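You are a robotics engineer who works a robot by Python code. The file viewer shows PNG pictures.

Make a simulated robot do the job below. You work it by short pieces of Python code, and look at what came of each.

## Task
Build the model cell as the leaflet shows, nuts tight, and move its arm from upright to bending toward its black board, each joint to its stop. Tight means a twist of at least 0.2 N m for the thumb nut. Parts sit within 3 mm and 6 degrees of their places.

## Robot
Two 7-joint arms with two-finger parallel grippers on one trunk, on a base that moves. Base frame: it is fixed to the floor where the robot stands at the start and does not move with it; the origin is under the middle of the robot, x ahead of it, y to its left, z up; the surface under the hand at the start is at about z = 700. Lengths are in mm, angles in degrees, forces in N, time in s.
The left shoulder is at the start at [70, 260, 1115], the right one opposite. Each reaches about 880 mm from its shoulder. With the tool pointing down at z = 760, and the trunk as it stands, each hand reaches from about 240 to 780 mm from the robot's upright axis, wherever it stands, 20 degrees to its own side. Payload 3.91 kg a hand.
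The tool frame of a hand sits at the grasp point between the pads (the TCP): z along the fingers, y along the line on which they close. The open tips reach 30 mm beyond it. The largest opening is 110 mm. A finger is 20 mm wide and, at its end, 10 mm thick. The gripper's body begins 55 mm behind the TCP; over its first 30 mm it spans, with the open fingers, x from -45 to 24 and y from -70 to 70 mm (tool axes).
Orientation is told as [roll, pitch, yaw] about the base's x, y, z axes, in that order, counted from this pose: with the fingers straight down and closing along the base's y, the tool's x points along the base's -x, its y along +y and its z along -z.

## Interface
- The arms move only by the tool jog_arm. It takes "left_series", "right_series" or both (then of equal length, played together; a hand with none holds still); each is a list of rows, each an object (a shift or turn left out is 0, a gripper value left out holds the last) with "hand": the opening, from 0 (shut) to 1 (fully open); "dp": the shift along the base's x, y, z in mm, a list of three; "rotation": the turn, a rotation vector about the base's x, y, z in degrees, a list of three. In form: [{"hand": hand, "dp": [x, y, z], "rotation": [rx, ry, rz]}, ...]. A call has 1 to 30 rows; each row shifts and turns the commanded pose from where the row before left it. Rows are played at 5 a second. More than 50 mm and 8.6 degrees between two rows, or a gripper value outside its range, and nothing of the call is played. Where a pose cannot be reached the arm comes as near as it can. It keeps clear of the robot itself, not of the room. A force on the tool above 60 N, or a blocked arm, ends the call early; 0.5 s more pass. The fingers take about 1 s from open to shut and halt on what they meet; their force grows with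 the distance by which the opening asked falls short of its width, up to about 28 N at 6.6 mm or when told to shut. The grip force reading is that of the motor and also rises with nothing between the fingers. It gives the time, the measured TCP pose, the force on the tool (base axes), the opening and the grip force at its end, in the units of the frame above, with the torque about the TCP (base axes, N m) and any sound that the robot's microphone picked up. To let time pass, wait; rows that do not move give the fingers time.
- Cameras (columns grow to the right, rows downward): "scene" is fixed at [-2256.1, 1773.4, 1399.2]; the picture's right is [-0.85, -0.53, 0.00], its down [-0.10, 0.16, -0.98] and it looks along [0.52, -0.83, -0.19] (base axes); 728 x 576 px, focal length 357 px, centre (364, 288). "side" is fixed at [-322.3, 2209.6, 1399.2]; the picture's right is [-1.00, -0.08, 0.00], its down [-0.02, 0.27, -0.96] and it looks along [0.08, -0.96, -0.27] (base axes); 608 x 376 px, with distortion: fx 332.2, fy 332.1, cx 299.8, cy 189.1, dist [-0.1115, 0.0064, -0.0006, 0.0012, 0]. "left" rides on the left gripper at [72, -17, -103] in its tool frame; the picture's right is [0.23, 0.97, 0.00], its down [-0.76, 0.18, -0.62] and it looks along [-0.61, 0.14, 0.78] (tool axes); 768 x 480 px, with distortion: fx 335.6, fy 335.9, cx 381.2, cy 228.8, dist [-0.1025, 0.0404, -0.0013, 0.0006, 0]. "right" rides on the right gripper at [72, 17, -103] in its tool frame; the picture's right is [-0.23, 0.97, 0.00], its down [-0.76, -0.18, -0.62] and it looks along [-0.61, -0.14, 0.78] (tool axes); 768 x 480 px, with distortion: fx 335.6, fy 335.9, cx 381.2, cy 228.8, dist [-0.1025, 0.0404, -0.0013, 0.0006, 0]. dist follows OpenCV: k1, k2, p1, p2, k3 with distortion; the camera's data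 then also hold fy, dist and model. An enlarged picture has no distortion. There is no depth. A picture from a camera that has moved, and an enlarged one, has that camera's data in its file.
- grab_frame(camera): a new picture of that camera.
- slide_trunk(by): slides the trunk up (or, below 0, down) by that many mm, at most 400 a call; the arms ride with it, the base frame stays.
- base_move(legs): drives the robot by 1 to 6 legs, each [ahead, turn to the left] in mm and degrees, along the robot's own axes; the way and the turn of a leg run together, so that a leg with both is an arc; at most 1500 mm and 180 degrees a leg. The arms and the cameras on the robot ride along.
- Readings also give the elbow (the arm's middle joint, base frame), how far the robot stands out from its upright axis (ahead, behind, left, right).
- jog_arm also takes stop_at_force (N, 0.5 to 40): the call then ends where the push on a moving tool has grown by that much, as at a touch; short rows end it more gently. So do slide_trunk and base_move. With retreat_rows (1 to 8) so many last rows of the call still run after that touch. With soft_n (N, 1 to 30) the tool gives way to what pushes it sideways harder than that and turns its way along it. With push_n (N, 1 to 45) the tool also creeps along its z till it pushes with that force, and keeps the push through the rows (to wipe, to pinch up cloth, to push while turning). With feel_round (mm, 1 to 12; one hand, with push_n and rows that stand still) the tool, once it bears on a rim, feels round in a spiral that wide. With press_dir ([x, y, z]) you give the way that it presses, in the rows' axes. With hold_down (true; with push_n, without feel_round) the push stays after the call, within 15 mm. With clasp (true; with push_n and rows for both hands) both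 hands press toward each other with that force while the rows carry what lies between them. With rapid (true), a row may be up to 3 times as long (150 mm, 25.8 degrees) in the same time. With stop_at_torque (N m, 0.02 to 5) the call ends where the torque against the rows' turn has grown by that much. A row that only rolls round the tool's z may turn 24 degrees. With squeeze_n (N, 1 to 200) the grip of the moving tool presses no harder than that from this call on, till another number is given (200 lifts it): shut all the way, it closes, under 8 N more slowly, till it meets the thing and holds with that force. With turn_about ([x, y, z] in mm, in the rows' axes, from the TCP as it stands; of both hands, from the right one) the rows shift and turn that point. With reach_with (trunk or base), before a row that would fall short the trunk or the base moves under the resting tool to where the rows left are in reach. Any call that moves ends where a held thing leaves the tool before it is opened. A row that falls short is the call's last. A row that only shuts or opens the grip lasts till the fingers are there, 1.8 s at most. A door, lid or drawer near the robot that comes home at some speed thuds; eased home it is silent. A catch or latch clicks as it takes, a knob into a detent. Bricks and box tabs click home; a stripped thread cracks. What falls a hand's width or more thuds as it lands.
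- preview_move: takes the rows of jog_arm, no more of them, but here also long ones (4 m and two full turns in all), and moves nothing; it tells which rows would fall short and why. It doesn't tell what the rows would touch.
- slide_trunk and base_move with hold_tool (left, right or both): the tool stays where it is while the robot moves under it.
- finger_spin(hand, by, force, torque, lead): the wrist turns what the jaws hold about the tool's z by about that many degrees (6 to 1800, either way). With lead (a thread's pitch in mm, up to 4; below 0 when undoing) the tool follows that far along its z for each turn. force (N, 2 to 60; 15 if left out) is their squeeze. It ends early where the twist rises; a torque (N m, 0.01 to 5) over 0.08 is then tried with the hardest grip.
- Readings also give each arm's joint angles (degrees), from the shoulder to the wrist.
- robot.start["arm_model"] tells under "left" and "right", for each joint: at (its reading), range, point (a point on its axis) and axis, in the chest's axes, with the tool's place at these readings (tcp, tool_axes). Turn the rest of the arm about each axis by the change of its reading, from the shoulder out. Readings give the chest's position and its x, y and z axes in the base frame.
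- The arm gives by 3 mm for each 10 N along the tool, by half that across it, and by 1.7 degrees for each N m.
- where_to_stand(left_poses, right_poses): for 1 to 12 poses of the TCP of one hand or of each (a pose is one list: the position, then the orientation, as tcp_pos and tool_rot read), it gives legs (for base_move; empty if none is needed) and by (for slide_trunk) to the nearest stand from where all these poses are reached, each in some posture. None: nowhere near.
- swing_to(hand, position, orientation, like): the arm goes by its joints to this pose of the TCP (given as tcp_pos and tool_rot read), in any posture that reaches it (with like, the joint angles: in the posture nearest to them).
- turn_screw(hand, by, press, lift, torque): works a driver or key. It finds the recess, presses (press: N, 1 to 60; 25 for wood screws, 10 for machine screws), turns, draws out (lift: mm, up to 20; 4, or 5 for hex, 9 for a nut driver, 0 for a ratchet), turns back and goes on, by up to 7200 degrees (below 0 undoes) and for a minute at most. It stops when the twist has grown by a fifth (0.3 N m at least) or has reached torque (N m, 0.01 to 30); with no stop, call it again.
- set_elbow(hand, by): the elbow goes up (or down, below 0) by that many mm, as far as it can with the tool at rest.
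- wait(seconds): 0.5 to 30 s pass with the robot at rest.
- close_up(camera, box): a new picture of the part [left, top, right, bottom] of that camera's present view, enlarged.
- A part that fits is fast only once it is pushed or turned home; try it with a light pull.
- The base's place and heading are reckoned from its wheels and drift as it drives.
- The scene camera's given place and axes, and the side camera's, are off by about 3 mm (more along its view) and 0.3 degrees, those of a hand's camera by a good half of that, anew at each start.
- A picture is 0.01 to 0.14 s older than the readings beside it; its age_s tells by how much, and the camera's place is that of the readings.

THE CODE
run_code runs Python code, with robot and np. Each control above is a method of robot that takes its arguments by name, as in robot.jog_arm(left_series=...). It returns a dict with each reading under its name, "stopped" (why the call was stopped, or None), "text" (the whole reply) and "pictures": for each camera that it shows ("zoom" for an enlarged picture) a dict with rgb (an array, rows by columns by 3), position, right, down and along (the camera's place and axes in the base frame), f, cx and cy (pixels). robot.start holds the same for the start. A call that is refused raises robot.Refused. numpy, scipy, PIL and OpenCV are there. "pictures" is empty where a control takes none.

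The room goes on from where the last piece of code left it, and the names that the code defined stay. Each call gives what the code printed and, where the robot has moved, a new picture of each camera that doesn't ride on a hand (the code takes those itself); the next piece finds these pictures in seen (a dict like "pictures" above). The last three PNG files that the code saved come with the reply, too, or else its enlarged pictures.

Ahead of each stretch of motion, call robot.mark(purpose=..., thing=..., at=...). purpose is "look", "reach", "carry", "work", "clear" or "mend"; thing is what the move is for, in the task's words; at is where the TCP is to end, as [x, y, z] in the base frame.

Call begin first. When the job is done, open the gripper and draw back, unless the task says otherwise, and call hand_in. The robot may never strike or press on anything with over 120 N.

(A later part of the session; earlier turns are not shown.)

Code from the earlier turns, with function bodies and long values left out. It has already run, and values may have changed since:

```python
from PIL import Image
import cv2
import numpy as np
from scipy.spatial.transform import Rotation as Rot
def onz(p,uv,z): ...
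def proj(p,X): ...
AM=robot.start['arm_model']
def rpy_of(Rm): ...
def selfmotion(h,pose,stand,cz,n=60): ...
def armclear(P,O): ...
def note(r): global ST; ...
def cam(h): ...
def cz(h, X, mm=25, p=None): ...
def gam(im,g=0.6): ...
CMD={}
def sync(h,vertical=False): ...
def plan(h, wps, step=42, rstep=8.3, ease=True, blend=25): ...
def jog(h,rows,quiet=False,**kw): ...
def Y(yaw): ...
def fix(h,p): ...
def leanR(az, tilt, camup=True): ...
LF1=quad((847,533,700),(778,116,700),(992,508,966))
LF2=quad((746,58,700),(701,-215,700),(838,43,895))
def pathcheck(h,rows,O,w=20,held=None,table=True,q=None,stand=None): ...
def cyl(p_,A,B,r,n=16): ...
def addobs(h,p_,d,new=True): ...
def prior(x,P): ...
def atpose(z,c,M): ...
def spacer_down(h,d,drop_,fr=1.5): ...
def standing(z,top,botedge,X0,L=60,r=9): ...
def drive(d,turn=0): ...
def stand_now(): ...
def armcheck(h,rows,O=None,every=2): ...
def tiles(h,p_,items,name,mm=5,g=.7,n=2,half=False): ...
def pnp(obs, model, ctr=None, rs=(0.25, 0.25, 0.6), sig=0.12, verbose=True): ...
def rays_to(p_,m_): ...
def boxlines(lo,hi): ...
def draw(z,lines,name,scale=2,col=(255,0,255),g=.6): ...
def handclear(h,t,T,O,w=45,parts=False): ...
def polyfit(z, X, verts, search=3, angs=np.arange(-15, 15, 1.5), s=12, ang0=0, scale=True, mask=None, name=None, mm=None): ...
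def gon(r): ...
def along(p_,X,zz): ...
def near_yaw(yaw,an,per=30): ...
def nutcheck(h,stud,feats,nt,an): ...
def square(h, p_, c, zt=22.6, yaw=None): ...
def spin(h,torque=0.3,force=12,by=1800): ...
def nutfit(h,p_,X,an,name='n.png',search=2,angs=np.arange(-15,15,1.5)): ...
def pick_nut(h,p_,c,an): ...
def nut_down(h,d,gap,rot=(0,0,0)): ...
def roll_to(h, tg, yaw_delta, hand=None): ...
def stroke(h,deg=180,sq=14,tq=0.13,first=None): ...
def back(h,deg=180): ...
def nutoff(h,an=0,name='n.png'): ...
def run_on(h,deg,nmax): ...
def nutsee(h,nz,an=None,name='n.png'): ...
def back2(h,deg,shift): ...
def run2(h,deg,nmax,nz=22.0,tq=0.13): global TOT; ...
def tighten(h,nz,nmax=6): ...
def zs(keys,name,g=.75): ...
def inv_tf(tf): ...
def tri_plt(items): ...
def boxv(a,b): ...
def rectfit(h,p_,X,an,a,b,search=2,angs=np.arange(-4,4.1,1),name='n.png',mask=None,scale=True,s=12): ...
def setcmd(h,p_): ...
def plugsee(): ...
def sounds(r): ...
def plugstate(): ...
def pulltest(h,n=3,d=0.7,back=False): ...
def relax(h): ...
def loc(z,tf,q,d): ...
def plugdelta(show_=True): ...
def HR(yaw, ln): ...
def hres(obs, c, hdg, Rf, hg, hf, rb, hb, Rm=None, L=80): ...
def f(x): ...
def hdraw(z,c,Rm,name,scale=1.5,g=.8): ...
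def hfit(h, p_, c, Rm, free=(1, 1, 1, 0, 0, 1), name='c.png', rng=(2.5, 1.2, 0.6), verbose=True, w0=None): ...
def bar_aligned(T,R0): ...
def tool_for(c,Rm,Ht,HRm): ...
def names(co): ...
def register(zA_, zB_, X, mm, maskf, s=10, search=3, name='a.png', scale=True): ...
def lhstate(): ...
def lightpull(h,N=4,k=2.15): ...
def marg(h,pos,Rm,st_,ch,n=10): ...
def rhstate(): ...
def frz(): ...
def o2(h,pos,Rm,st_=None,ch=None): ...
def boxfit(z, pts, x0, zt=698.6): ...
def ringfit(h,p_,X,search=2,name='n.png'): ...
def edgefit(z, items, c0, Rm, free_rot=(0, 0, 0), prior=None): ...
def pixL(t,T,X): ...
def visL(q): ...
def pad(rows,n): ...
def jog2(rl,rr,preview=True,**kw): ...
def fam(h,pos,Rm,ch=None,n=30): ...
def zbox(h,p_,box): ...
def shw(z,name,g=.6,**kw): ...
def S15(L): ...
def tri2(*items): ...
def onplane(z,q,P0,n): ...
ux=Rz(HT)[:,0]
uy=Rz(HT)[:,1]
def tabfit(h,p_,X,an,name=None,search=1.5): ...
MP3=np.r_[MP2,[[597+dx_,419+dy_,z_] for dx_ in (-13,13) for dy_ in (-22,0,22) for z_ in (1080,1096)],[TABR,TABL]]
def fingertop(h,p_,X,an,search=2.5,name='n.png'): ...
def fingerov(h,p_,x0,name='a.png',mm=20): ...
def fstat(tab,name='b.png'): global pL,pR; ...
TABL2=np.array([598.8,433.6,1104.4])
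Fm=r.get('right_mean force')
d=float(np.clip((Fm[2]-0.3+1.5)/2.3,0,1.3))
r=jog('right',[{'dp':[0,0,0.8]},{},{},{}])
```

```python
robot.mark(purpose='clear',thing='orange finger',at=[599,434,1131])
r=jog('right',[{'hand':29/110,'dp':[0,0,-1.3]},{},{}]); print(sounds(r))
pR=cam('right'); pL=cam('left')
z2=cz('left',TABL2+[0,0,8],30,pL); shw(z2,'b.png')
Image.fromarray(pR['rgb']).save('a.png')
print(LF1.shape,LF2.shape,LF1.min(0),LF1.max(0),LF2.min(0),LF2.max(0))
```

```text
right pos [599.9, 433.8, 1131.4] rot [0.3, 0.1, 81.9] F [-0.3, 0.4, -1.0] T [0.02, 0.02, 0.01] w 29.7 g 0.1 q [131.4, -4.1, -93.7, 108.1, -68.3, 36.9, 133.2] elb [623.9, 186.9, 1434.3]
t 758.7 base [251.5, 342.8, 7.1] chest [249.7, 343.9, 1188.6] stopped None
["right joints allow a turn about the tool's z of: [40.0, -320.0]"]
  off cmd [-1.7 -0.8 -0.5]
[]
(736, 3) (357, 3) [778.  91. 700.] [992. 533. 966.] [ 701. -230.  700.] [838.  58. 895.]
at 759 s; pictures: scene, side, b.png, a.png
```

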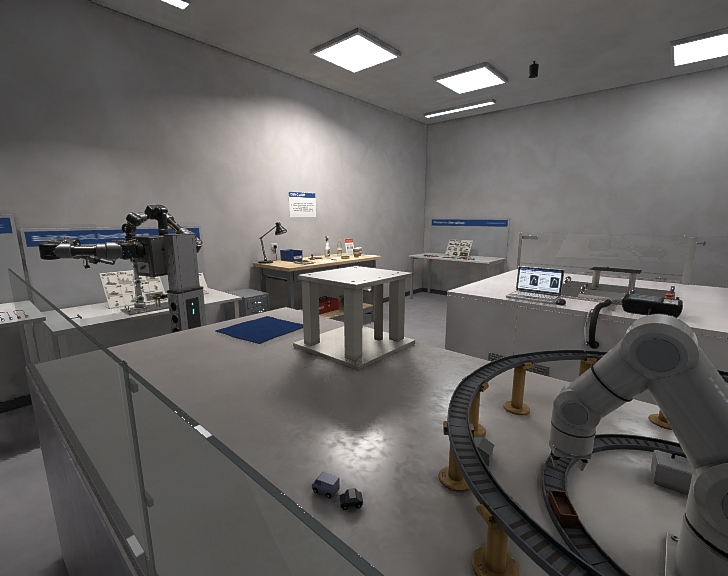

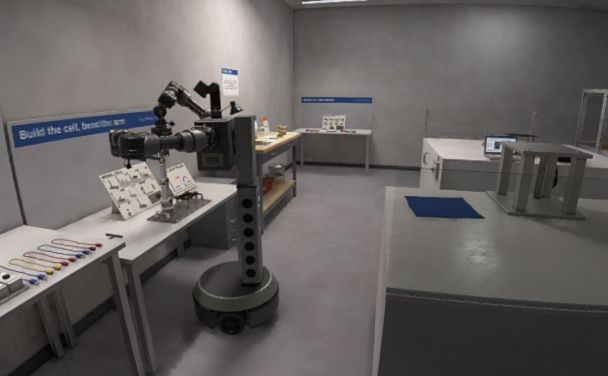

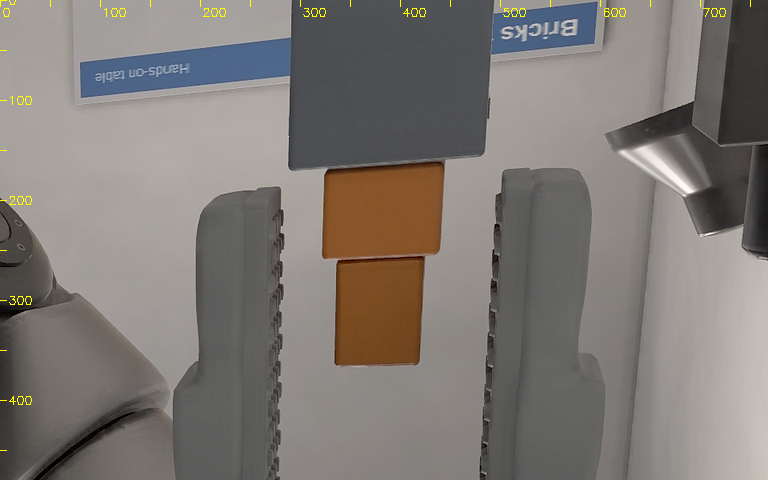

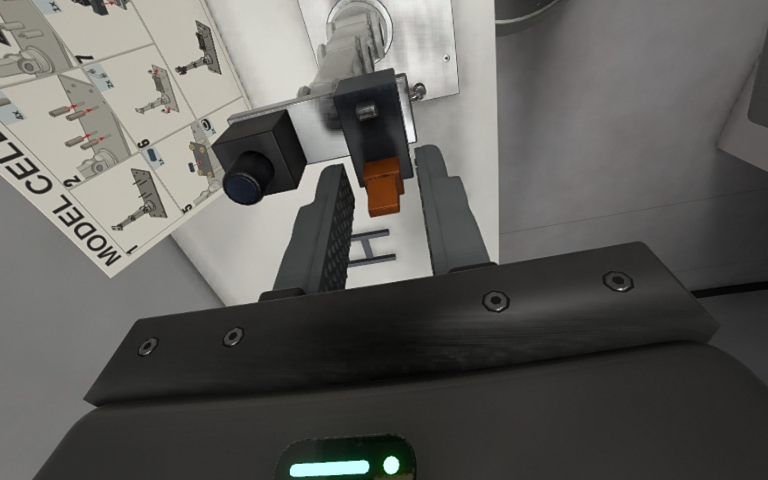

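```python
st,chz=stand_now(); print(st,chz)
LF=np.r_[LF1,LF2]
G2=np.array([945,42,699.])
def evalg(yaw,az,tilt,st,chz,g=G2,verbose=False):
    Rm=Rot.from_rotvec(np.array([-np.sin(np.radians(az)),np.cos(np.radians(az)),0])*np.radians(tilt)).as_matrix()@Y(yaw)
    pos=g+[0,0,9]-Rm[:,2]*25
    Q,P=selfmotion('right',list(pos)+list(rpy_of(Rm)),st,chz,n=14)
    if len(Q)==0: return 'none'
    Q[:,6]=(Q[:,6]+180)%360-180; i=np.argsort(P[:,3,2])
    return f'hand {handclear("right",pos,Rm,LF,30):.0f} LF1 {armclear(P[i[0]],LF1):.0f}..{armclear(P[i[-1]],LF1):.0f} LF2 {armclear(P[i[0]],LF2):.0f}..{armclear(P[i[-1]],LF2):.0f} elb {P[i[0],3].round(0)} {P[i[-1],3].round(0)} wrist {P[i[-1],5].round(0)} q {Q[i[-1]].round(0)}'
for az,tilt in [(270,0),(270,10),(270,20),(270,30),(0,10),(315,10),(315,20),(225,15)]:
    print(az,tilt,evalg(90,az,tilt,st,chz))
print(AM['right'])
```

```text
(249.7, 343.9, np.float64(7.059633763382645)) 1188.6
270 0 hand 20 LF1 -19..-18 LF2 65..62 elb [ 712.   74. 1072.] [ 720.   39. 1118.] wrist [945.  42. 923.] q [  83.   18. -146.   41.  -39.   34.   50.]
270 10 hand 44 LF1 11..21 LF2 68..63 elb [ 709.   50. 1071.] [ 713.   10. 1110.] wrist [945.   5. 920.] q [  81.   23. -140.   39.  -35.   39.   46.]
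270 20 hand 61 LF1 42..57 LF2 65..60 elb [ 703.   30. 1062.] [ 704.   -8. 1093.] wrist [945. -32. 910.] q [  78.   26. -136.   34.  -30.   48.   44.]
270 30 hand 66 LF1 80..93 LF2 40..43 elb [ 692.   15. 1041.] [ 693.  -13. 1063.] wrist [945. -65. 894.] q [  72.   26. -135.   24.  -19.   60.   47.]
0 10 none
315 10 none
315 20 none
225 15 hand 31 LF1 47..45 LF2 30..29 elb [ 677.  -61. 1072.] [ 700.  -44. 1136.] wrist [906.   3. 916.] q [  85.   32. -137.   59.  -27.   19.   50.]
{'at': [126.74, 18.32, -84.17, 123.19, -83.65, 38.48, -161.07], 'range': [[-66.0, 170.0], [-23.0, 147.0], [-147.0, 147.0], [2.0, 144.0], [-84.0, 84.0], [-115.0, 115.0], [-172.0, 172.0]], 'point': [[69.8, -187.9, 0.1], [69.8, -260.2, 0.1], [156.2, -295.9, 64.5], [363.5, -349.9, 223.3], [326.7, -118.7, 222.6], [372.3, -103.0, 161.9], [372.3, -103.0, 106.9]], 'axis': [[0.0, -1.0, -0.0001], [0.5983, 0.0001, -0.8013], [0.7607, -0.3143, 0.568], [-0.6208, -0.0965, 0.778], [0.7404, 0.2539, 0.6223], [-0.3247, 0.9458, 0.0005], [-0.0001, 0.0005, -1.0]], 'slides': [False, False, False, False, False, False, False], 'tcp': [372.3, -102.9, -28.1], 'tool_axes': [[-1.0, -0.0003, 0.0001], [-0.0003, 1.0, 0.0005], [-0.0001, 0.0005, -1.0]]}
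at 759 s; pictures: none, as the robot has not moved
```

```python
sync('right'); fix('right',pR)
def LR(yaw,tilt): return HR(yaw,tilt)
print(LR(90,17)[:,2])
FP=np.array([[598.8+a,433.6+b,zz] for a in(-8,0,8) for b in(-6,0,6) for zz in(1098,1104,1110)]+[[598.8+a,433.6+b,zz] for a in(-6,0,6) for b in(-3,3) for zz in(1116,1122,1128.5)])
O=np.r_[MP3,FP,LF1,LF2]
p0=CMD['right'][0]
wps=[(p0+[-1,-8,22],None),(p0-uy*60+[0,0,42],None),([660,250,1165],LR(85,0)),([800,70,1090],LR(90,3)),([935,5,985],LR(90,6))]
rows=plan('right',wps,blend=14)
print(len(rows),robot.preview_move(right_series=rows[:30])['text'])
pathcheck('right',rows,O,w=29); armcheck('right',rows,O)
print([np.round(r_['dp'],1) for r_ in rows[:4]])
```

```text
[-0.29  0.   -0.96]
17 every row is in reach
clearance along path [7, 34, 54, 80, 106, 134, 157, 182, 202, 188, 160, 133, 99, 71, 59, 69, 76]
arm clearance ['115..115', '153..153', '178..178', '210..210', '251..251', '262..262', '208..208', '157..157', '135..135']
[array([-1.1, -8.4, 17.9]), array([ -5.2, -34.9,  17.8]), array([  9.3, -37. ,   4.6]), array([ 19.4, -34.8,  -2.8])]
at 759 s; pictures: scene, side
```

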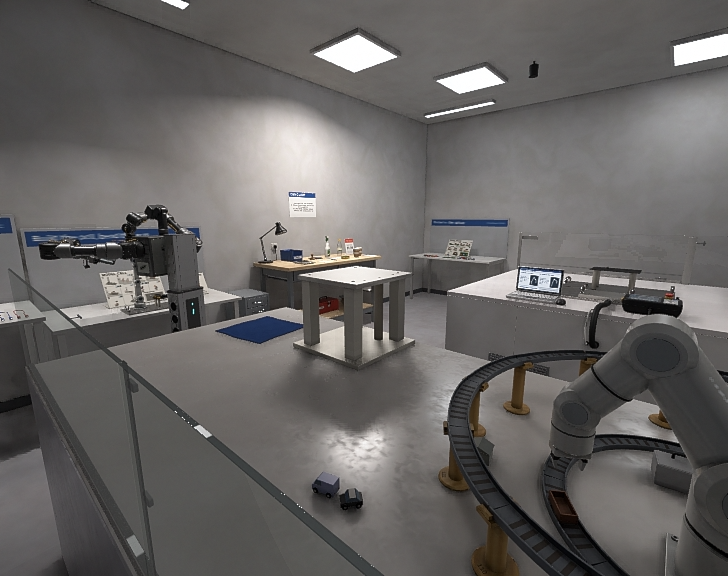

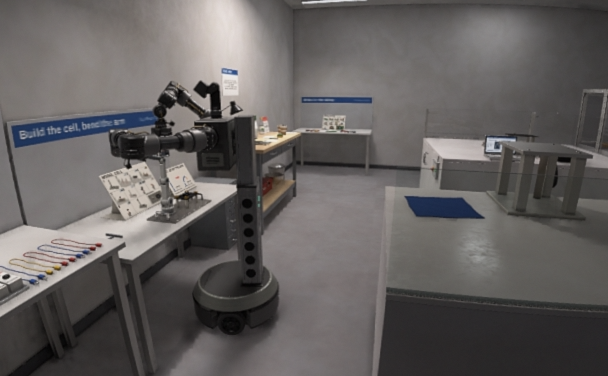

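```python
def LR(yaw,tilt): return leanR(yaw+180,tilt,False)
print(LR(90,17)[:,2],rpy_of(LR(90,0)))
wps=[(p0+[-0.5,-3,30],None),(p0-uy*50+[0,0,45],None),([660,250,1165],LR(85,0)),([800,70,1090],LR(90,3)),([935,5,985],LR(90,6))]
rows=plan('right',wps,blend=14)
t_=robot.preview_move(right_series=rows[:30])['text']; print(len(rows),t_)
pathcheck('right',rows,O,w=29); armcheck('right',rows,O)
if 'every row' in t_:
    robot.mark(purpose='reach',thing='second orange finger',at=[945,34,736])
    r=jog('right',rows+[{}]); pR=cam('right'); shw(pR,'a.png',g=.8,pts=[G2+[0,0,31],[923,91,966],[838,43,895],[778,116,700],[746,58,700]])
    z=cz('right',G2+[0,0,15],45,pR); shw(z,'b.png',g=.8,pts=[G2+[0,0,31]])
```

```text
[ 0.    0.29 -0.96] [ 0.  0. 90.]
17 every row is in reach
clearance along path [7, 28, 49, 74, 102, 131, 154, 181, 202, 189, 161, 134, 100, 71, 58, 67, 74]
arm clearance ['117..117', '153..153', '176..176', '208..208', '251..251', '266..266', '214..214', '163..163', '141..141']
right pos [936.1, 6.7, 984.8] rot [0.0, -6.0, 90.3] F [0.4, -0.9, -0.4] T [0.02, 0.02, 0.01] w 29.7 g 0.0 q [111.5, 32.1, -134.2, 60.1, -66.2, 36.5, 35.7] elb [688.8, -46.3, 1288.3]
t 763.3 base [251.5, 342.8, 7.1] chest [250.4, 344.3, 1189.3] stopped None
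["right joints allow a turn about the tool's z of: [140.0, -210.0]"]
  off cmd [ 1.1  1.7 -0.2]
at 763 s; pictures: scene, side, a.png, b.png
```

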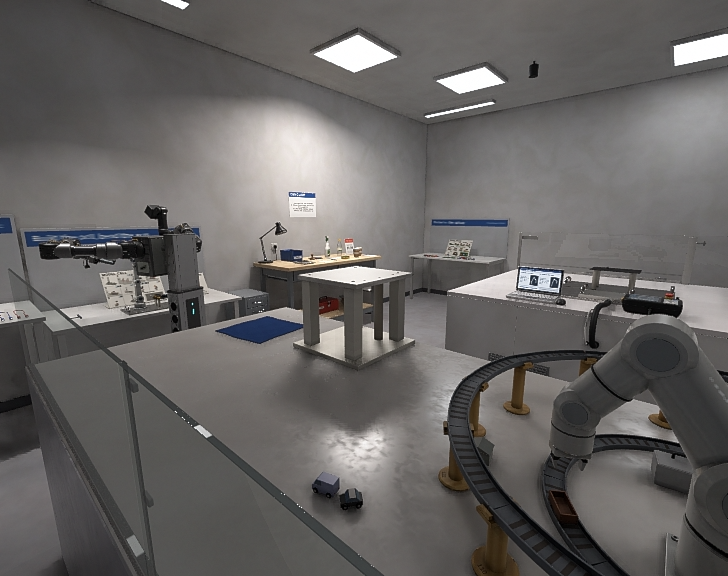

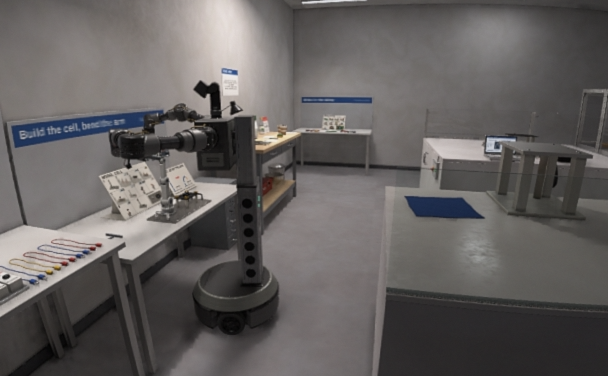

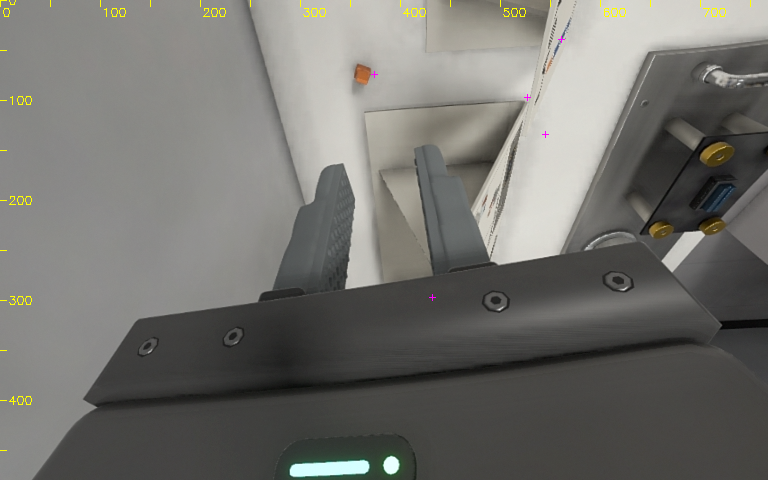

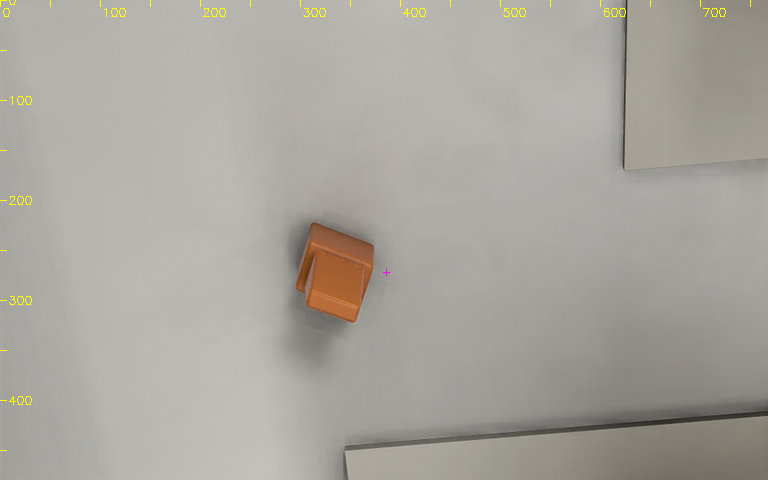

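```python
top=onz(z,(331,311),730.6); print(top)
e1,e2=onz(z,(309,302),730.6),onz(z,(355,316),730.6); an0=np.degrees(np.arctan2(*(e2-e1)[1::-1]))-90; print(an0)
c,an=fingertop('right',pR,top,an0%180,name='a.png'); print(c,an)
print('base plate corners',onz(z,(345,449),700),onz(z,(624,168),700))
zz=zbox('right',pR,[420,40,620,280]); shw(zz,'b.png',g=.9)
```

```text
[959.18  47.1  730.6 ]
60.14012923791873
[958.41  46.23 730.6 ] 57.51329159509436
base plate corners [968.54  93.12 700.  ] [888.14  42.16 700.  ]
at 763 s; pictures: a.png, b.png
```

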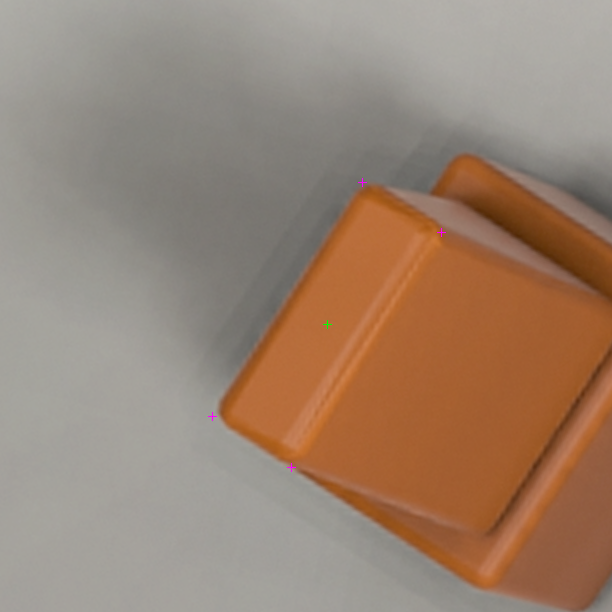

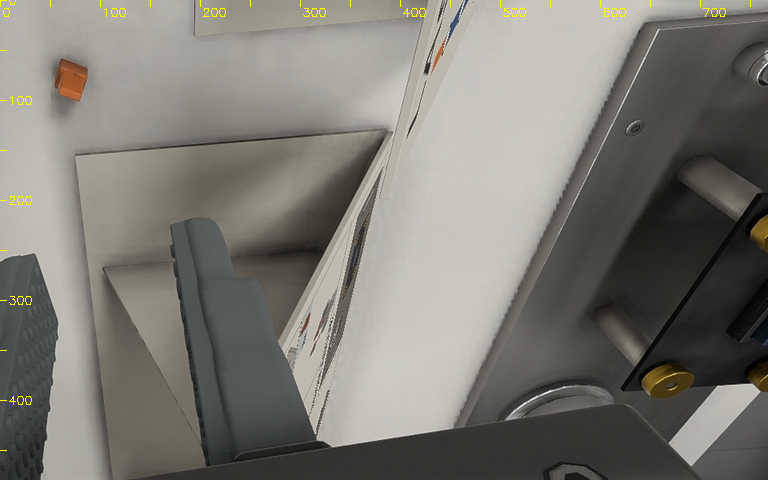

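```python
zz=zbox('right',pR,[420,40,620,280])
A=onz(zz,(388,130),700); B=np.array([968.5,93.1,700]); print('LF1 front right',A)
n=np.cross(B-A,[0,0,1]); n/=np.linalg.norm(n)
for px in [(335,235),(283,338)]: print(onplane(zz,px,A,n))
print('LF2 TL',onz(zz,(385,197),895),onz(zz,(385,197),880),onz(zz,(385,197),910))
C=onz(zz,(408,22),700); print('LF2 base front-left?',C)
B2=np.array([888.1,42.2,700]); n2=np.cross(B2-C,[0,0,1]); n2/=np.linalg.norm(n2); print(onplane(zz,(385,197),C,n2))
G2=np.array([958.4,46.2,698.6])
for az,tilt in [(237.5,0),(237.5,8),(237.5,12),(237.5,16),(237.5,20),(270,10),(270,15)]:
    print(az,tilt,evalg(57.5,az,tilt,st,chz,G2))
```

```text
LF1 front right [780.34 121.14 700.  ]
[841.2  112.07 809.26]
[881.41 106.08 881.43]
LF2 TL [850.62  41.14 895.  ] [845.08  50.84 880.  ] [856.17  31.44 910.  ]
LF2 base front-left? [774.66  61.8  700.  ]
[845.84  49.5  882.07]
237.5 0 hand 25 LF1 -34..-29 LF2 75..73 elb [ 710.   85. 1067.] [ 717.   64. 1093.] wrist [958.  46. 923.] q [  79.   14. -146.   29.  -42.   40.   78.]
237.5 8 hand 37 LF1 11..10 LF2 64..59 elb [ 710.   49. 1073.] [ 715.   12. 1118.] wrist [942.  21. 921.] q [  82.   22. -141.   43.  -33.   32.   82.]
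237.5 12 hand 46 LF1 35..29 LF2 57..53 elb [ 702.    8. 1073.] [ 710.   -9. 1122.] wrist [934.   8. 918.] q [  83.   26. -140.   47.  -29.   30.   82.]
237.5 16 hand 47 LF1 51..46 LF2 51..46 elb [ 693.  -23. 1072.] [ 705.  -27. 1124.] wrist [927.  -4. 914.] q [  83.   29. -139.   50.  -25.   28.   83.]
237.5 20 hand 46 LF1 66..62 LF2 45..38 elb [ 683.  -44. 1068.] [ 699.  -43. 1123.] wrist [919. -16. 910.] q [  83.   31. -138.   52.  -20.   27.   83.]
270 10 hand 54 LF1 -1..10 LF2 69..68 elb [ 708.   60. 1064.] [ 713.   33. 1092.] wrist [958.   9. 919.] q [  78.   19. -143.   29.  -34.   46.   79.]
270 15 hand 63 LF1 17..29 LF2 63..66 elb [ 705.   50. 1059.] [ 709.   23. 1085.] wrist [958.  -9. 915.] q [  77.   21. -142.   28.  -30.   50.   79.]
at 763 s; pictures: 1307_zoom.png
```

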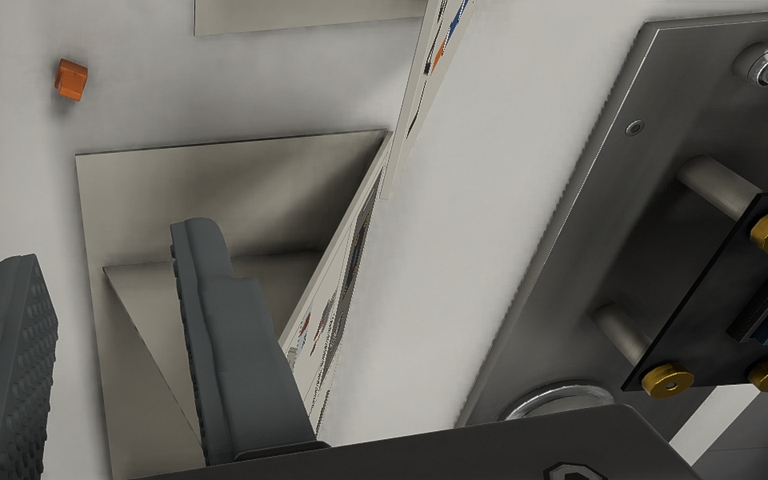

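```python
def quad(a,b,c_,d,n=15):
    a,b,c_,d=map(lambda x:np.array(x,float),(a,b,c_,d)); nu=int(np.linalg.norm(b-a)/n)+2; nv=int(np.linalg.norm(d-a)/n)+2
    return np.array([(a*(1-u)+b*u)*(1-v)+(d*(1-u)+c_*u)*v for u in np.linspace(0,1,nu) for v in np.linspace(0,1,nv)])
LF1n=quad((780,121,700),(847,533,700),(995,511,966),(928.6,99,966)); LF2n=quad((746,64,700),(701,-215,700),(801,-230,885),(846,49.5,885))
O=np.r_[MP3,FP,LF1,LF2,LF1n,LF2n]
fix('right',pR)
T2=LR(57.5,15); e57=np.array([np.cos(np.radians(57.5)),np.sin(np.radians(57.5)),0])
g2=G2+[0,0,36]-e57*7.0; print(g2)
wps=[([945,12,900],LR(70,13)),([951,30,820],T2),(g2+[0,0,42],T2)]
rows=plan('right',wps,blend=20,step=38)
t_=robot.preview_move(right_series=rows+[{'dp':[0,0,-42]}])['text']; print(len(rows),t_)
pathcheck('right',rows+[{'dp':[0,0,-42]}],O,w=29); armcheck('right',rows+[{'dp':[0,0,-42]}],O,every=1)
```

```text
[954.64  40.3  734.6 ]
7 every row is in reach
clearance along path [71, 52, 36, 23, 20, 21, 27, 45]
arm clearance ['127..127', '104..104', '85..85', '64..64', '51..51', '49..49', '45..46', '40..47']
at 763 s; pictures: scene, side
```

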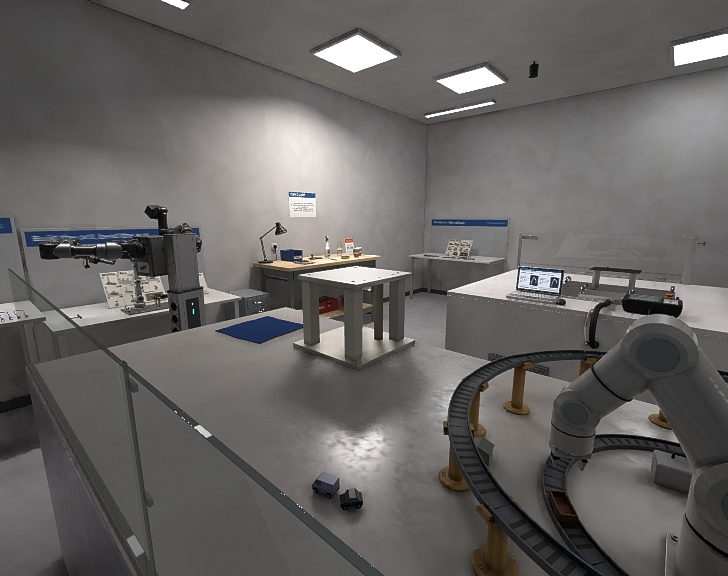

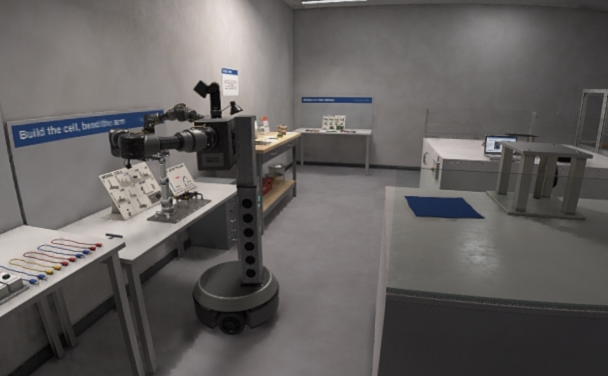

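```python
for pos,Rm in [([951,30,830],T2),(g2+[0,0,42],T2),([960,15,830],T2),([965,5,860],T2),([962,25,800],T2)]:
    print(pos,{k:round(v) for k,v in handclear('right',np.array(pos,float),Rm,np.r_[LF1n],29,True).items()},{k:round(v) for k,v in handclear('right',np.array(pos,float),Rm,np.r_[LF2n],29,True).items()})
wps=[([955,0,900],LR(70,13)),([962,12,825],T2),(g2+[0,0,42],T2)]
rows=plan('right',wps,blend=20,step=36)
t_=robot.preview_move(right_series=rows+[{'dp':[0,0,-42]}])['text']; print(len(rows),t_)
pathcheck('right',rows+[{'dp':[0,0,-42]}],np.r_[LF1n,LF2n],w=29); armcheck('right',rows+[{'dp':[0,0,-42]}],np.r_[LF1n,LF2n],every=1)
```

```text
[951, 30, 830] {'fing': 69, 'body': 23, 'cam': 131, 'wrist': 53} {'fing': 68, 'body': 36, 'cam': 35, 'wrist': 72}
[954.64  40.3  776.6 ] {'fing': 80, 'body': 28, 'cam': 123, 'wrist': 52} {'fing': 85, 'body': 34, 'cam': 31, 'wrist': 52}
[960, 15, 830] {'fing': 85, 'body': 40, 'cam': 145, 'wrist': 69} {'fing': 79, 'body': 48, 'cam': 45, 'wrist': 81}
[965, 5, 860] {'fing': 89, 'body': 45, 'cam': 154, 'wrist': 80} {'fing': 89, 'body': 60, 'cam': 68, 'wrist': 105}
[962, 25, 800] {'fing': 87, 'body': 36, 'cam': 137, 'wrist': 64} {'fing': 83, 'body': 45, 'cam': 37, 'wrist': 68}
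8 every row is in reach
clearance along path [81, 67, 55, 46, 44, 40, 31, 28, 45]
arm clearance ['134..134', '117..117', '105..105', '91..91', '79..79', '71..71', '61..61', '53..54', '48..49']
at 763 s; pictures: scene, side
```

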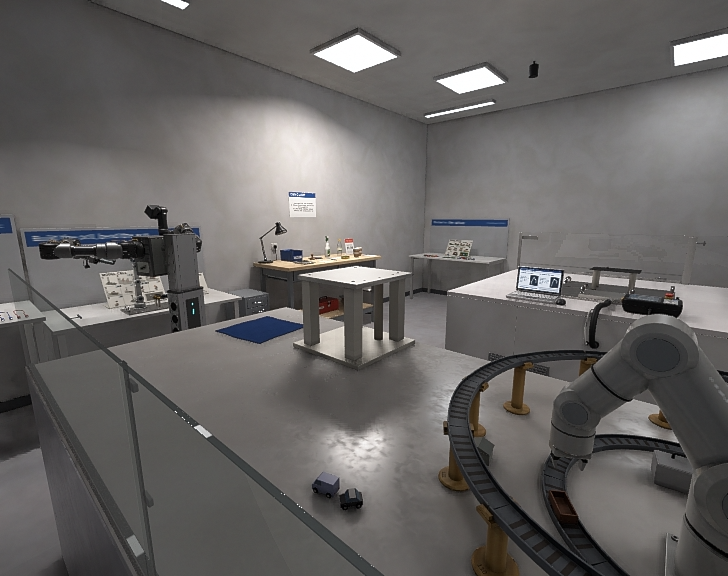

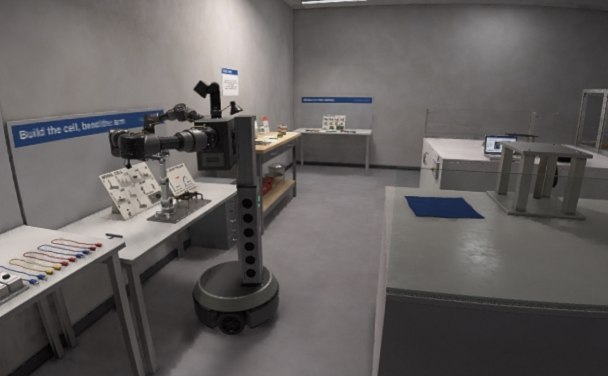

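```python
r=jog('right',rows+[{}]); pR=cam('right'); shw(pR,'a.png',g=.8,pts=[G2+[0,0,32]])
c,an=fingertop('right',pR,G2+[0,0,32],57.5,name='b.png'); print(c,an,pR['tool'][0],rpy_of(pR['tool'][1]))
```

```text
right pos [956.2, 41.2, 779.1] rot [-0.1, -15.1, 57.6] F [-0.7, -1.2, -0.6] T [0.0, -0.03, 0.03] w 29.7 g 0.1 q [81.5, 33.6, -111.6, 50.1, -51.2, 18.0, 63.1] elb [696.1, -51.3, 1124.3]
t 765.5 base [251.5, 342.8, 7.1] chest [250.1, 344.0, 1186.7] stopped None
["right joints allow a turn about the tool's z of: [150.0, -260.0]"]
  off cmd [1.56 0.9  2.5 ]
[959.93  46.8  730.6 ] 57.48344698558203 [956.03  40.28 778.47] [ -0.09 -15.04  57.6 ]
at 765 s; pictures: scene, side, a.png, b.png
```

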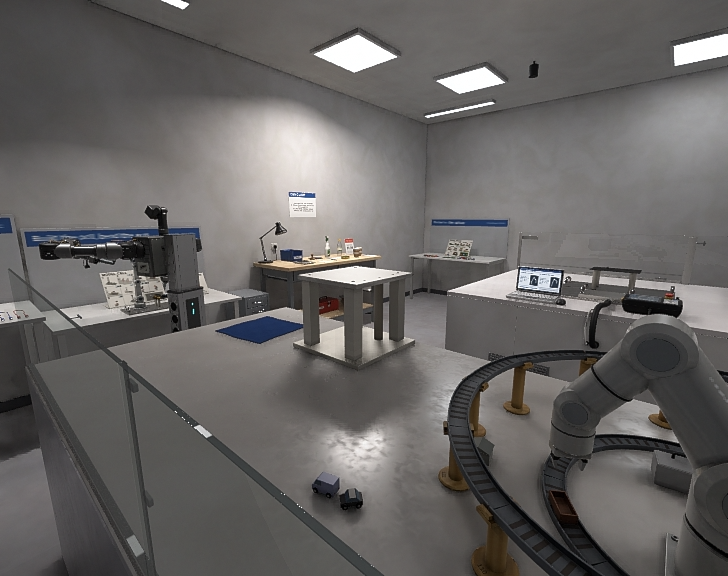

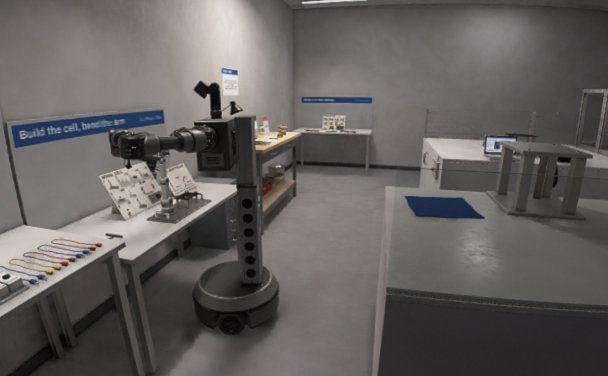

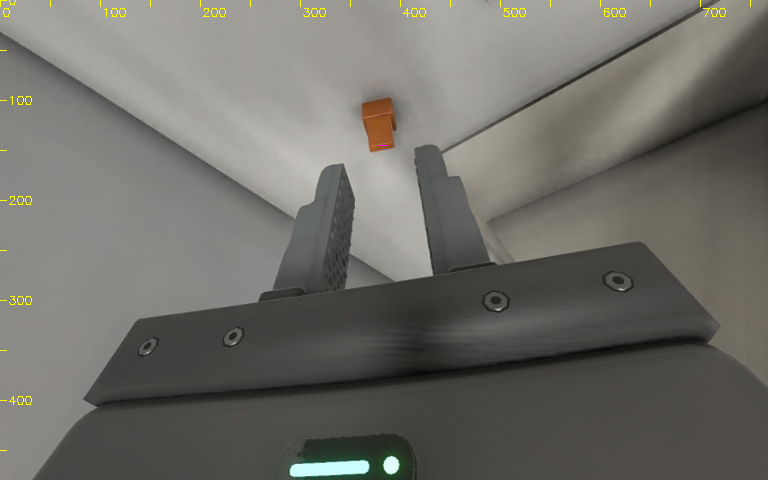

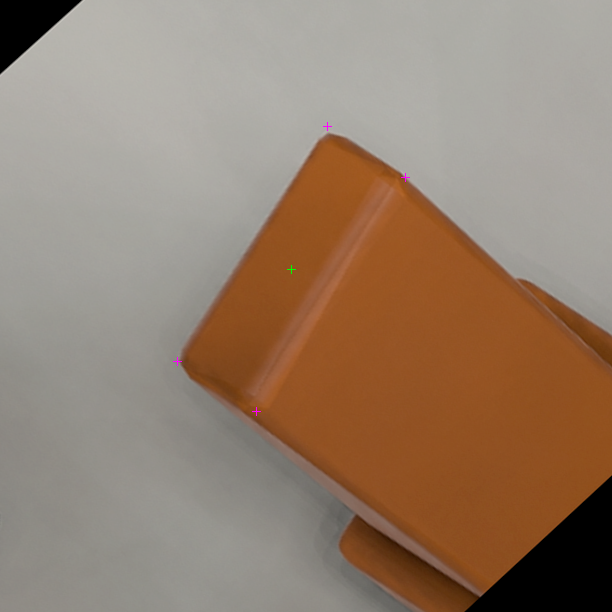

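```python
fix('right',pR); G2=np.array([959.9,46.8,698.6]); g2=G2+[0,0,36.3]-e57*7.0
d=g2-CMD['right'][0]; print(d)
rows=[{'dp':[d[0],d[1],-14]},{'dp':[0,0,-16]},{'dp':[0,0,d[2]+30+4]},{'dp':[0,0,-4]},{}]
r=jog('right',[{'dp':[float(x) for x in r_['dp']]} if r_ else {} for r_ in rows]); pR=cam('right'); t,T=pR['tool']
c,an=fingertop('right',pR,G2+[0,0,32],57.5,name='b.png'); print(c,an,t,(c-t)@T,(c-[0,0,32]-t)@T)
z=cz('right',G2+[0,0,16],28,pR); shw(z,'a.png',g=.8)
```

```text
[  0.11   0.62 -43.57]
right pos [956.1, 43.3, 733.8] rot [-0.2, -15.0, 57.8] F [-0.5, 0.4, -0.2] T [-0.03, -0.01, 0.02] w 29.7 g 0.0 q [76.2, 29.9, -112.3, 41.9, -47.5, 20.3, 60.9] elb [697.0, -26.0, 1092.8]
t 766.6 base [251.5, 342.8, 7.1] chest [250.3, 344.2, 1186.7] stopped None
["right joints allow a turn about the tool's z of: [160.0, -260.0]"]
  off cmd [-0.04  2.4  -1.1 ]
[958.11  45.92 730.6 ] 58.465648410344016 [954.75  41.62 733.02] [-4.61 -0.54  3.75] [ 3.74 -0.48 34.64]
at 767 s; pictures: scene, side, b.png, a.png
```

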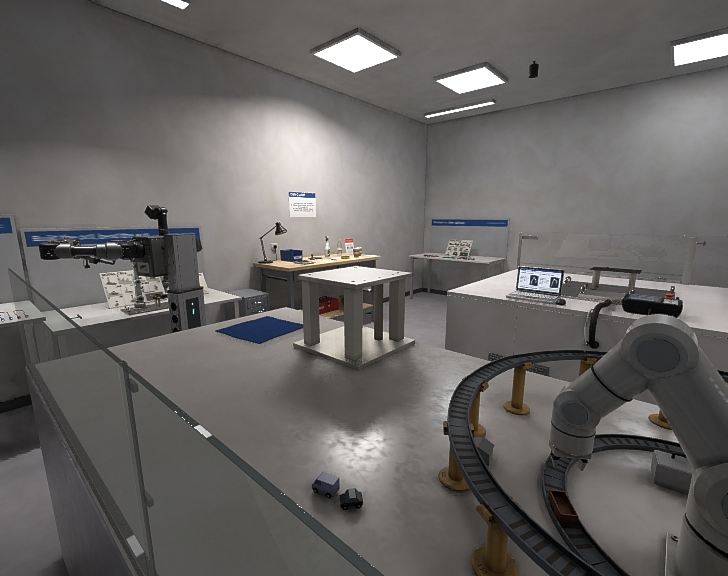

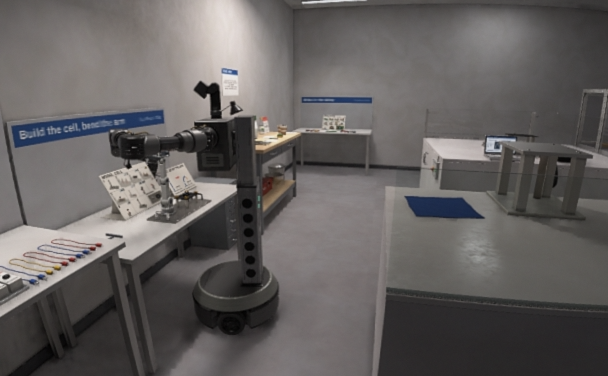

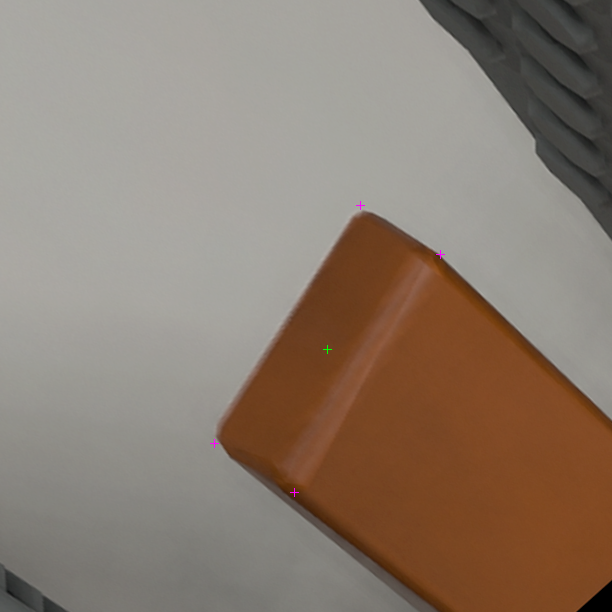

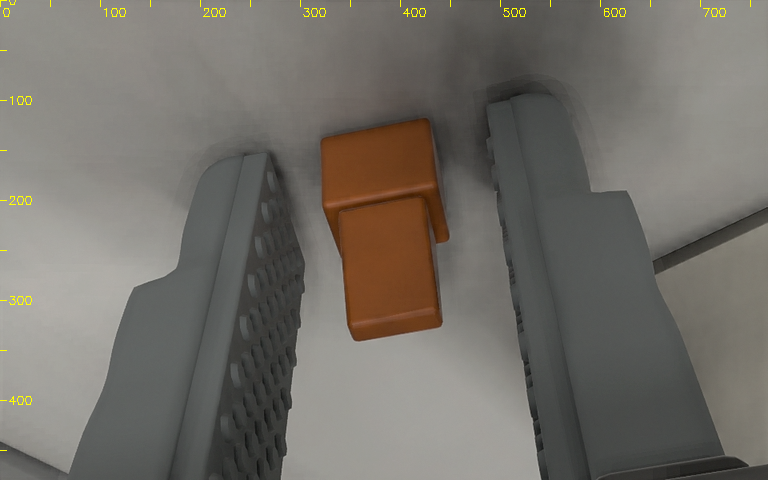

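```python
r=jog('right',[{'hand':0}],squeeze_n=8)
r=jog('right',[{'hand':0}],squeeze_n=200)
pR=cam('right'); t,T=pR['tool']
c,an=fingertop('right',pR,G2+[-1,-.5,32],57.5,name='b.png'); print(c,an,t,rpy_of(T),(c-t)@T,(c-[0,0,32]-t)@T)
def fingerov2(h,p_,x0,Rp,name='a.png',mm=22):
    # x0: bottom centre in tool, Rp: part axes in tool (z down the part)
    t,T=p_['tool']; z=cz(h,t+T@np.array([0,0,18.]),mm,p_); im=gam(z['rgb'],.7).copy()
    x0=np.array(x0,float)
    def L(a,b,col):
        A=proj(z,t+T@(x0+Rp@a));B=proj(z,t+T@(x0+Rp@b)); cv2.line(im,tuple(np.round(np.array(A)*16).astype(int)),tuple(np.round(np.array(B)*16).astype(int)),col,1,cv2.LINE_AA,4)
    for zz,hx,hy in [(0,5.75,8),(-14,5.75,8),(-32,1.95,5.8)]:
        c=[np.array([sx*hx,sy*hy,zz]) for sx,sy in [(1,1),(1,-1),(-1,-1),(-1,1)]]
        for i in range(4 if zz<0 else 1): L(c[i],c[(i+1)%4],(0,255,255))
    Image.fromarray(im).save(name); return z
F2=(c-[0,0,32]-t)@T; RP2=T.T@Y(rpy_of(T)[2]); z=fingerov2('right',pR,F2,RP2)
```

```text
right pos [956.1, 43.1, 734.2] rot [-0.2, -15.0, 57.8] F [1.1, -0.2, -0.2] T [0.02, -0.03, 0.01] w 15.6 g 8.7 q [76.3, 29.9, -112.3, 41.8, -47.5, 20.4, 60.9] elb [697.0, -26.0, 1092.8]
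t 768.4 base [251.5, 342.8, 7.1] chest [250.2, 344.1, 1186.7] stopped None
["right joints allow a turn about the tool's z of: [160.0, -260.0]"]
  off cmd [-0.04  2.2  -0.7 ]
right pos [956.3, 43.2, 733.9] rot [-0.2, -15.0, 57.8] F [0.8, 0.2, 0.4] T [-0.03, -0.02, -0.04] w 15.6 g 27.6 q [76.2, 29.8, -112.3, 41.7, -47.5, 20.4, 60.8] elb [700.2, -25.7, 1093.0]
t 768.6 base [251.5, 342.8, 7.1] chest [250.3, 344.2, 1186.7] stopped None
["right joints allow a turn about the tool's z of: [160.0, -260.0]"]
  off cmd [ 0.16  2.3  -1.  ]
[958.37  46.96 730.6 ] 57.902780681331244 [954.81  41.52 733.09] [ -0.1  -15.11  57.74] [-5.63 -0.1   4.1 ] [ 2.71 -0.05 34.99]
at 769 s; pictures: scene, side, b.png, a.png
```

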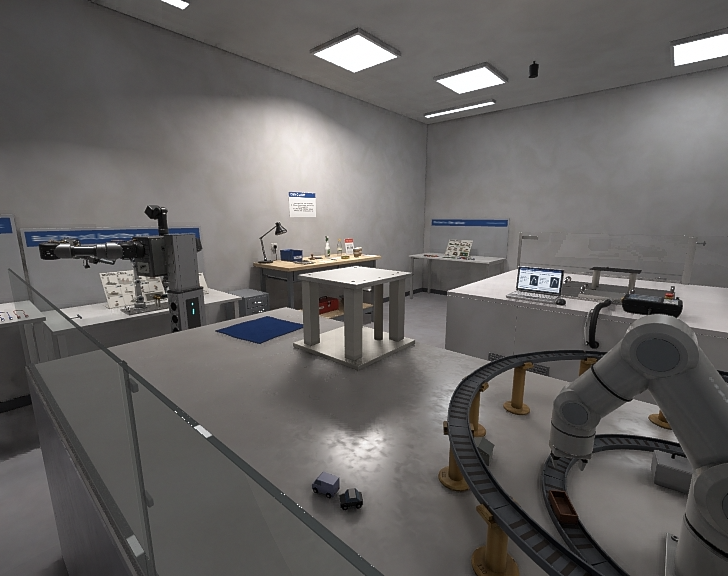

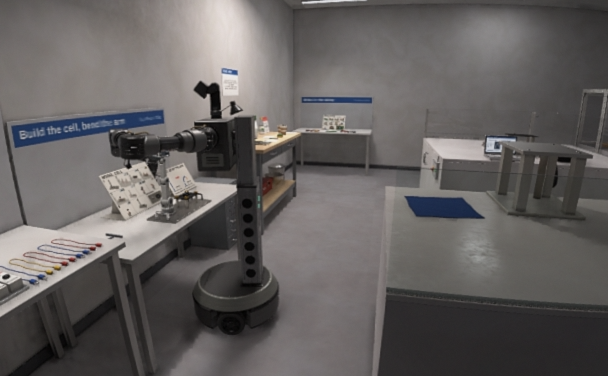

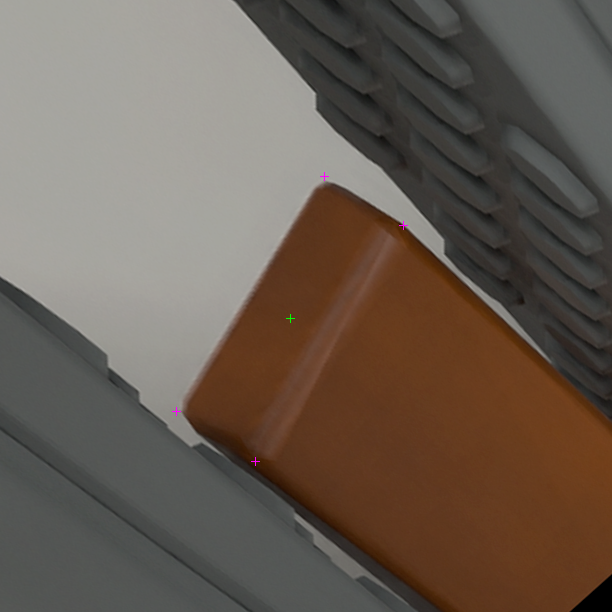

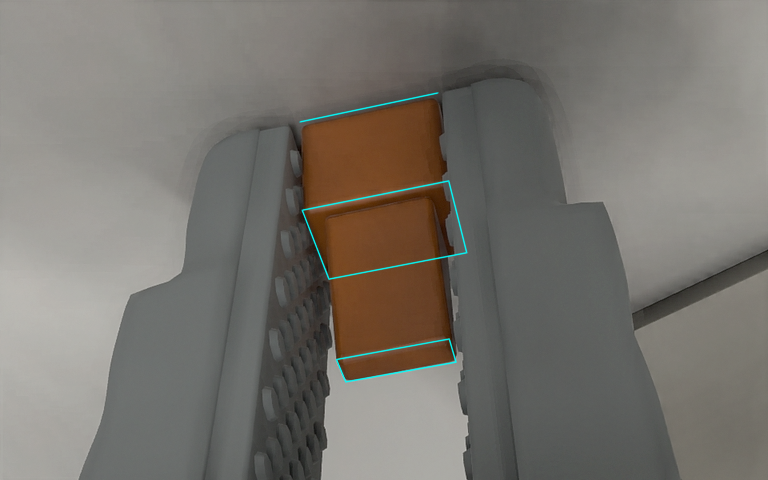

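```python
fix('right',pR)
Tt2=LR(81.7,15); TABR2=np.array([594.3,403.6,1104.5])
hov=TABR2+[0,0,8]-Tt2@F2; print(hov,(Tt2@RP2)[:,2])
p0=CMD['right'][0]
wps=[(p0+[1,-3,35],None),([962,12,825],T2),([955,0,900],LR(66,15)),([930,0,1000],LR(75,15)),([800,70,1095],Tt2),([640,260,1160],Tt2),(hov-uy*30+[0,0,12],Tt2),(hov,Tt2)]
rows=plan('right',wps,blend=18,step=42)
t_=robot.preview_move(right_series=rows[:30])['text']; print(len(rows),t_)
O=np.r_[MP3,FP,LF1n,LF2n]
pathcheck('right',rows,O,w=16,held=(np.array([-4,0,8.]),np.array([1,0,27.]),9)); armcheck('right',rows,O)
print(handclear('right',hov-[0,0,16],Tt2,np.r_[FP],29,True))
```

```text
[ 593.33  397.23 1147.  ] [-0. -0. -1.]
22 every row is in reach
clearance along path [38, 33, 43, 44, 53, 76, 77, 76, 79, 100, 130, 160, 186, 216, 191, 160, 135, 112, 83, 52, 22, 7]
arm clearance ['51..53', '75..75', '108..108', '160..160', '194..194', '241..241', '281..281', '260..260', '217..217', '178..178', '136..136', '121..121']
{'fing': np.float64(14.445694329956712), 'body': np.float64(65.94001285112779), 'cam': np.float64(142.90121992241927), 'wrist': np.float64(99.44428428802928)}
at 769 s; pictures: scene, side
```

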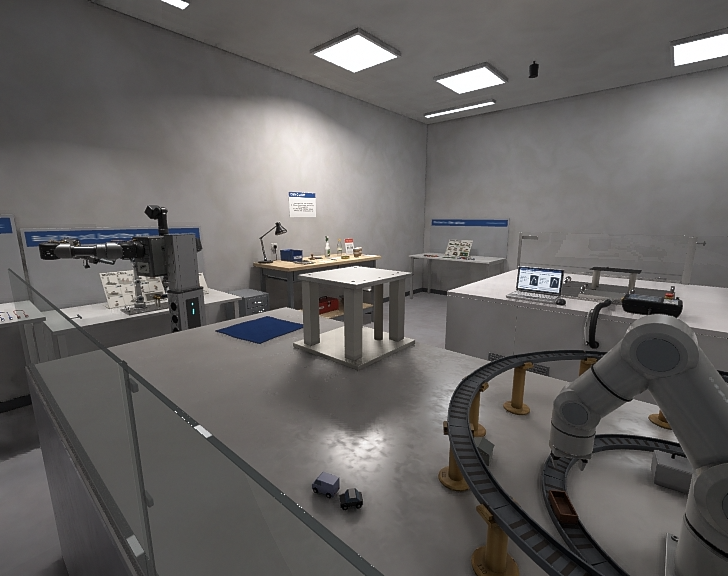

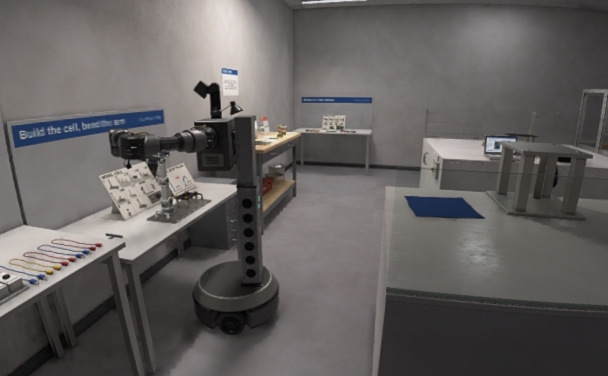

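```python
robot.mark(purpose='carry',thing='second orange finger',at=[float(x) for x in hov-[0,0,16]])
r=jog('right',rows+[{}]); print(sounds(r))
pR=cam('right'); pL=cam('left'); t,T=pR['tool']; print('bottom',t+T@F2,rpy_of(T))
z=fingerov2('right',pR,F2,RP2,'c.png',mm=24)
z=cz('right',TABR2+[0,0,2],14,pR); shw(z,'a.png',pts=[TABR2]+[TABR2+ux*a*4.15-uy*2.5+[0,0,b] for a in(-1,1) for b in(0,-8.2)])
z2=cz('left',TABR2+[0,0,14],28,pL); shw(z2,'b.png',pts=[TABR2,t+T@F2,t+T@F2+[0,0,32]])
```

```text
right pos [594.0, 396.2, 1147.5] rot [0.1, -15.3, 81.6] F [0.2, 0.0, 1.4] T [0.04, 0.03, 0.04] w 15.3 g 28.3 q [133.0, 10.5, -92.8, 124.9, -55.3, 25.3, 142.6] elb [632.0, 92.4, 1444.7]
t 773.7 base [251.5, 342.8, 7.1] chest [249.8, 344.3, 1188.1] stopped None
["right joints allow a turn about the tool's z of: [30.0, -310.0]"]
  off cmd [ 0.67 -1.03  0.5 ]
[]
bottom [ 592.9   403.15 1113.48] [  0.19 -15.31  81.63]
at 774 s; pictures: scene, side, c.png, a.png, b.png
```

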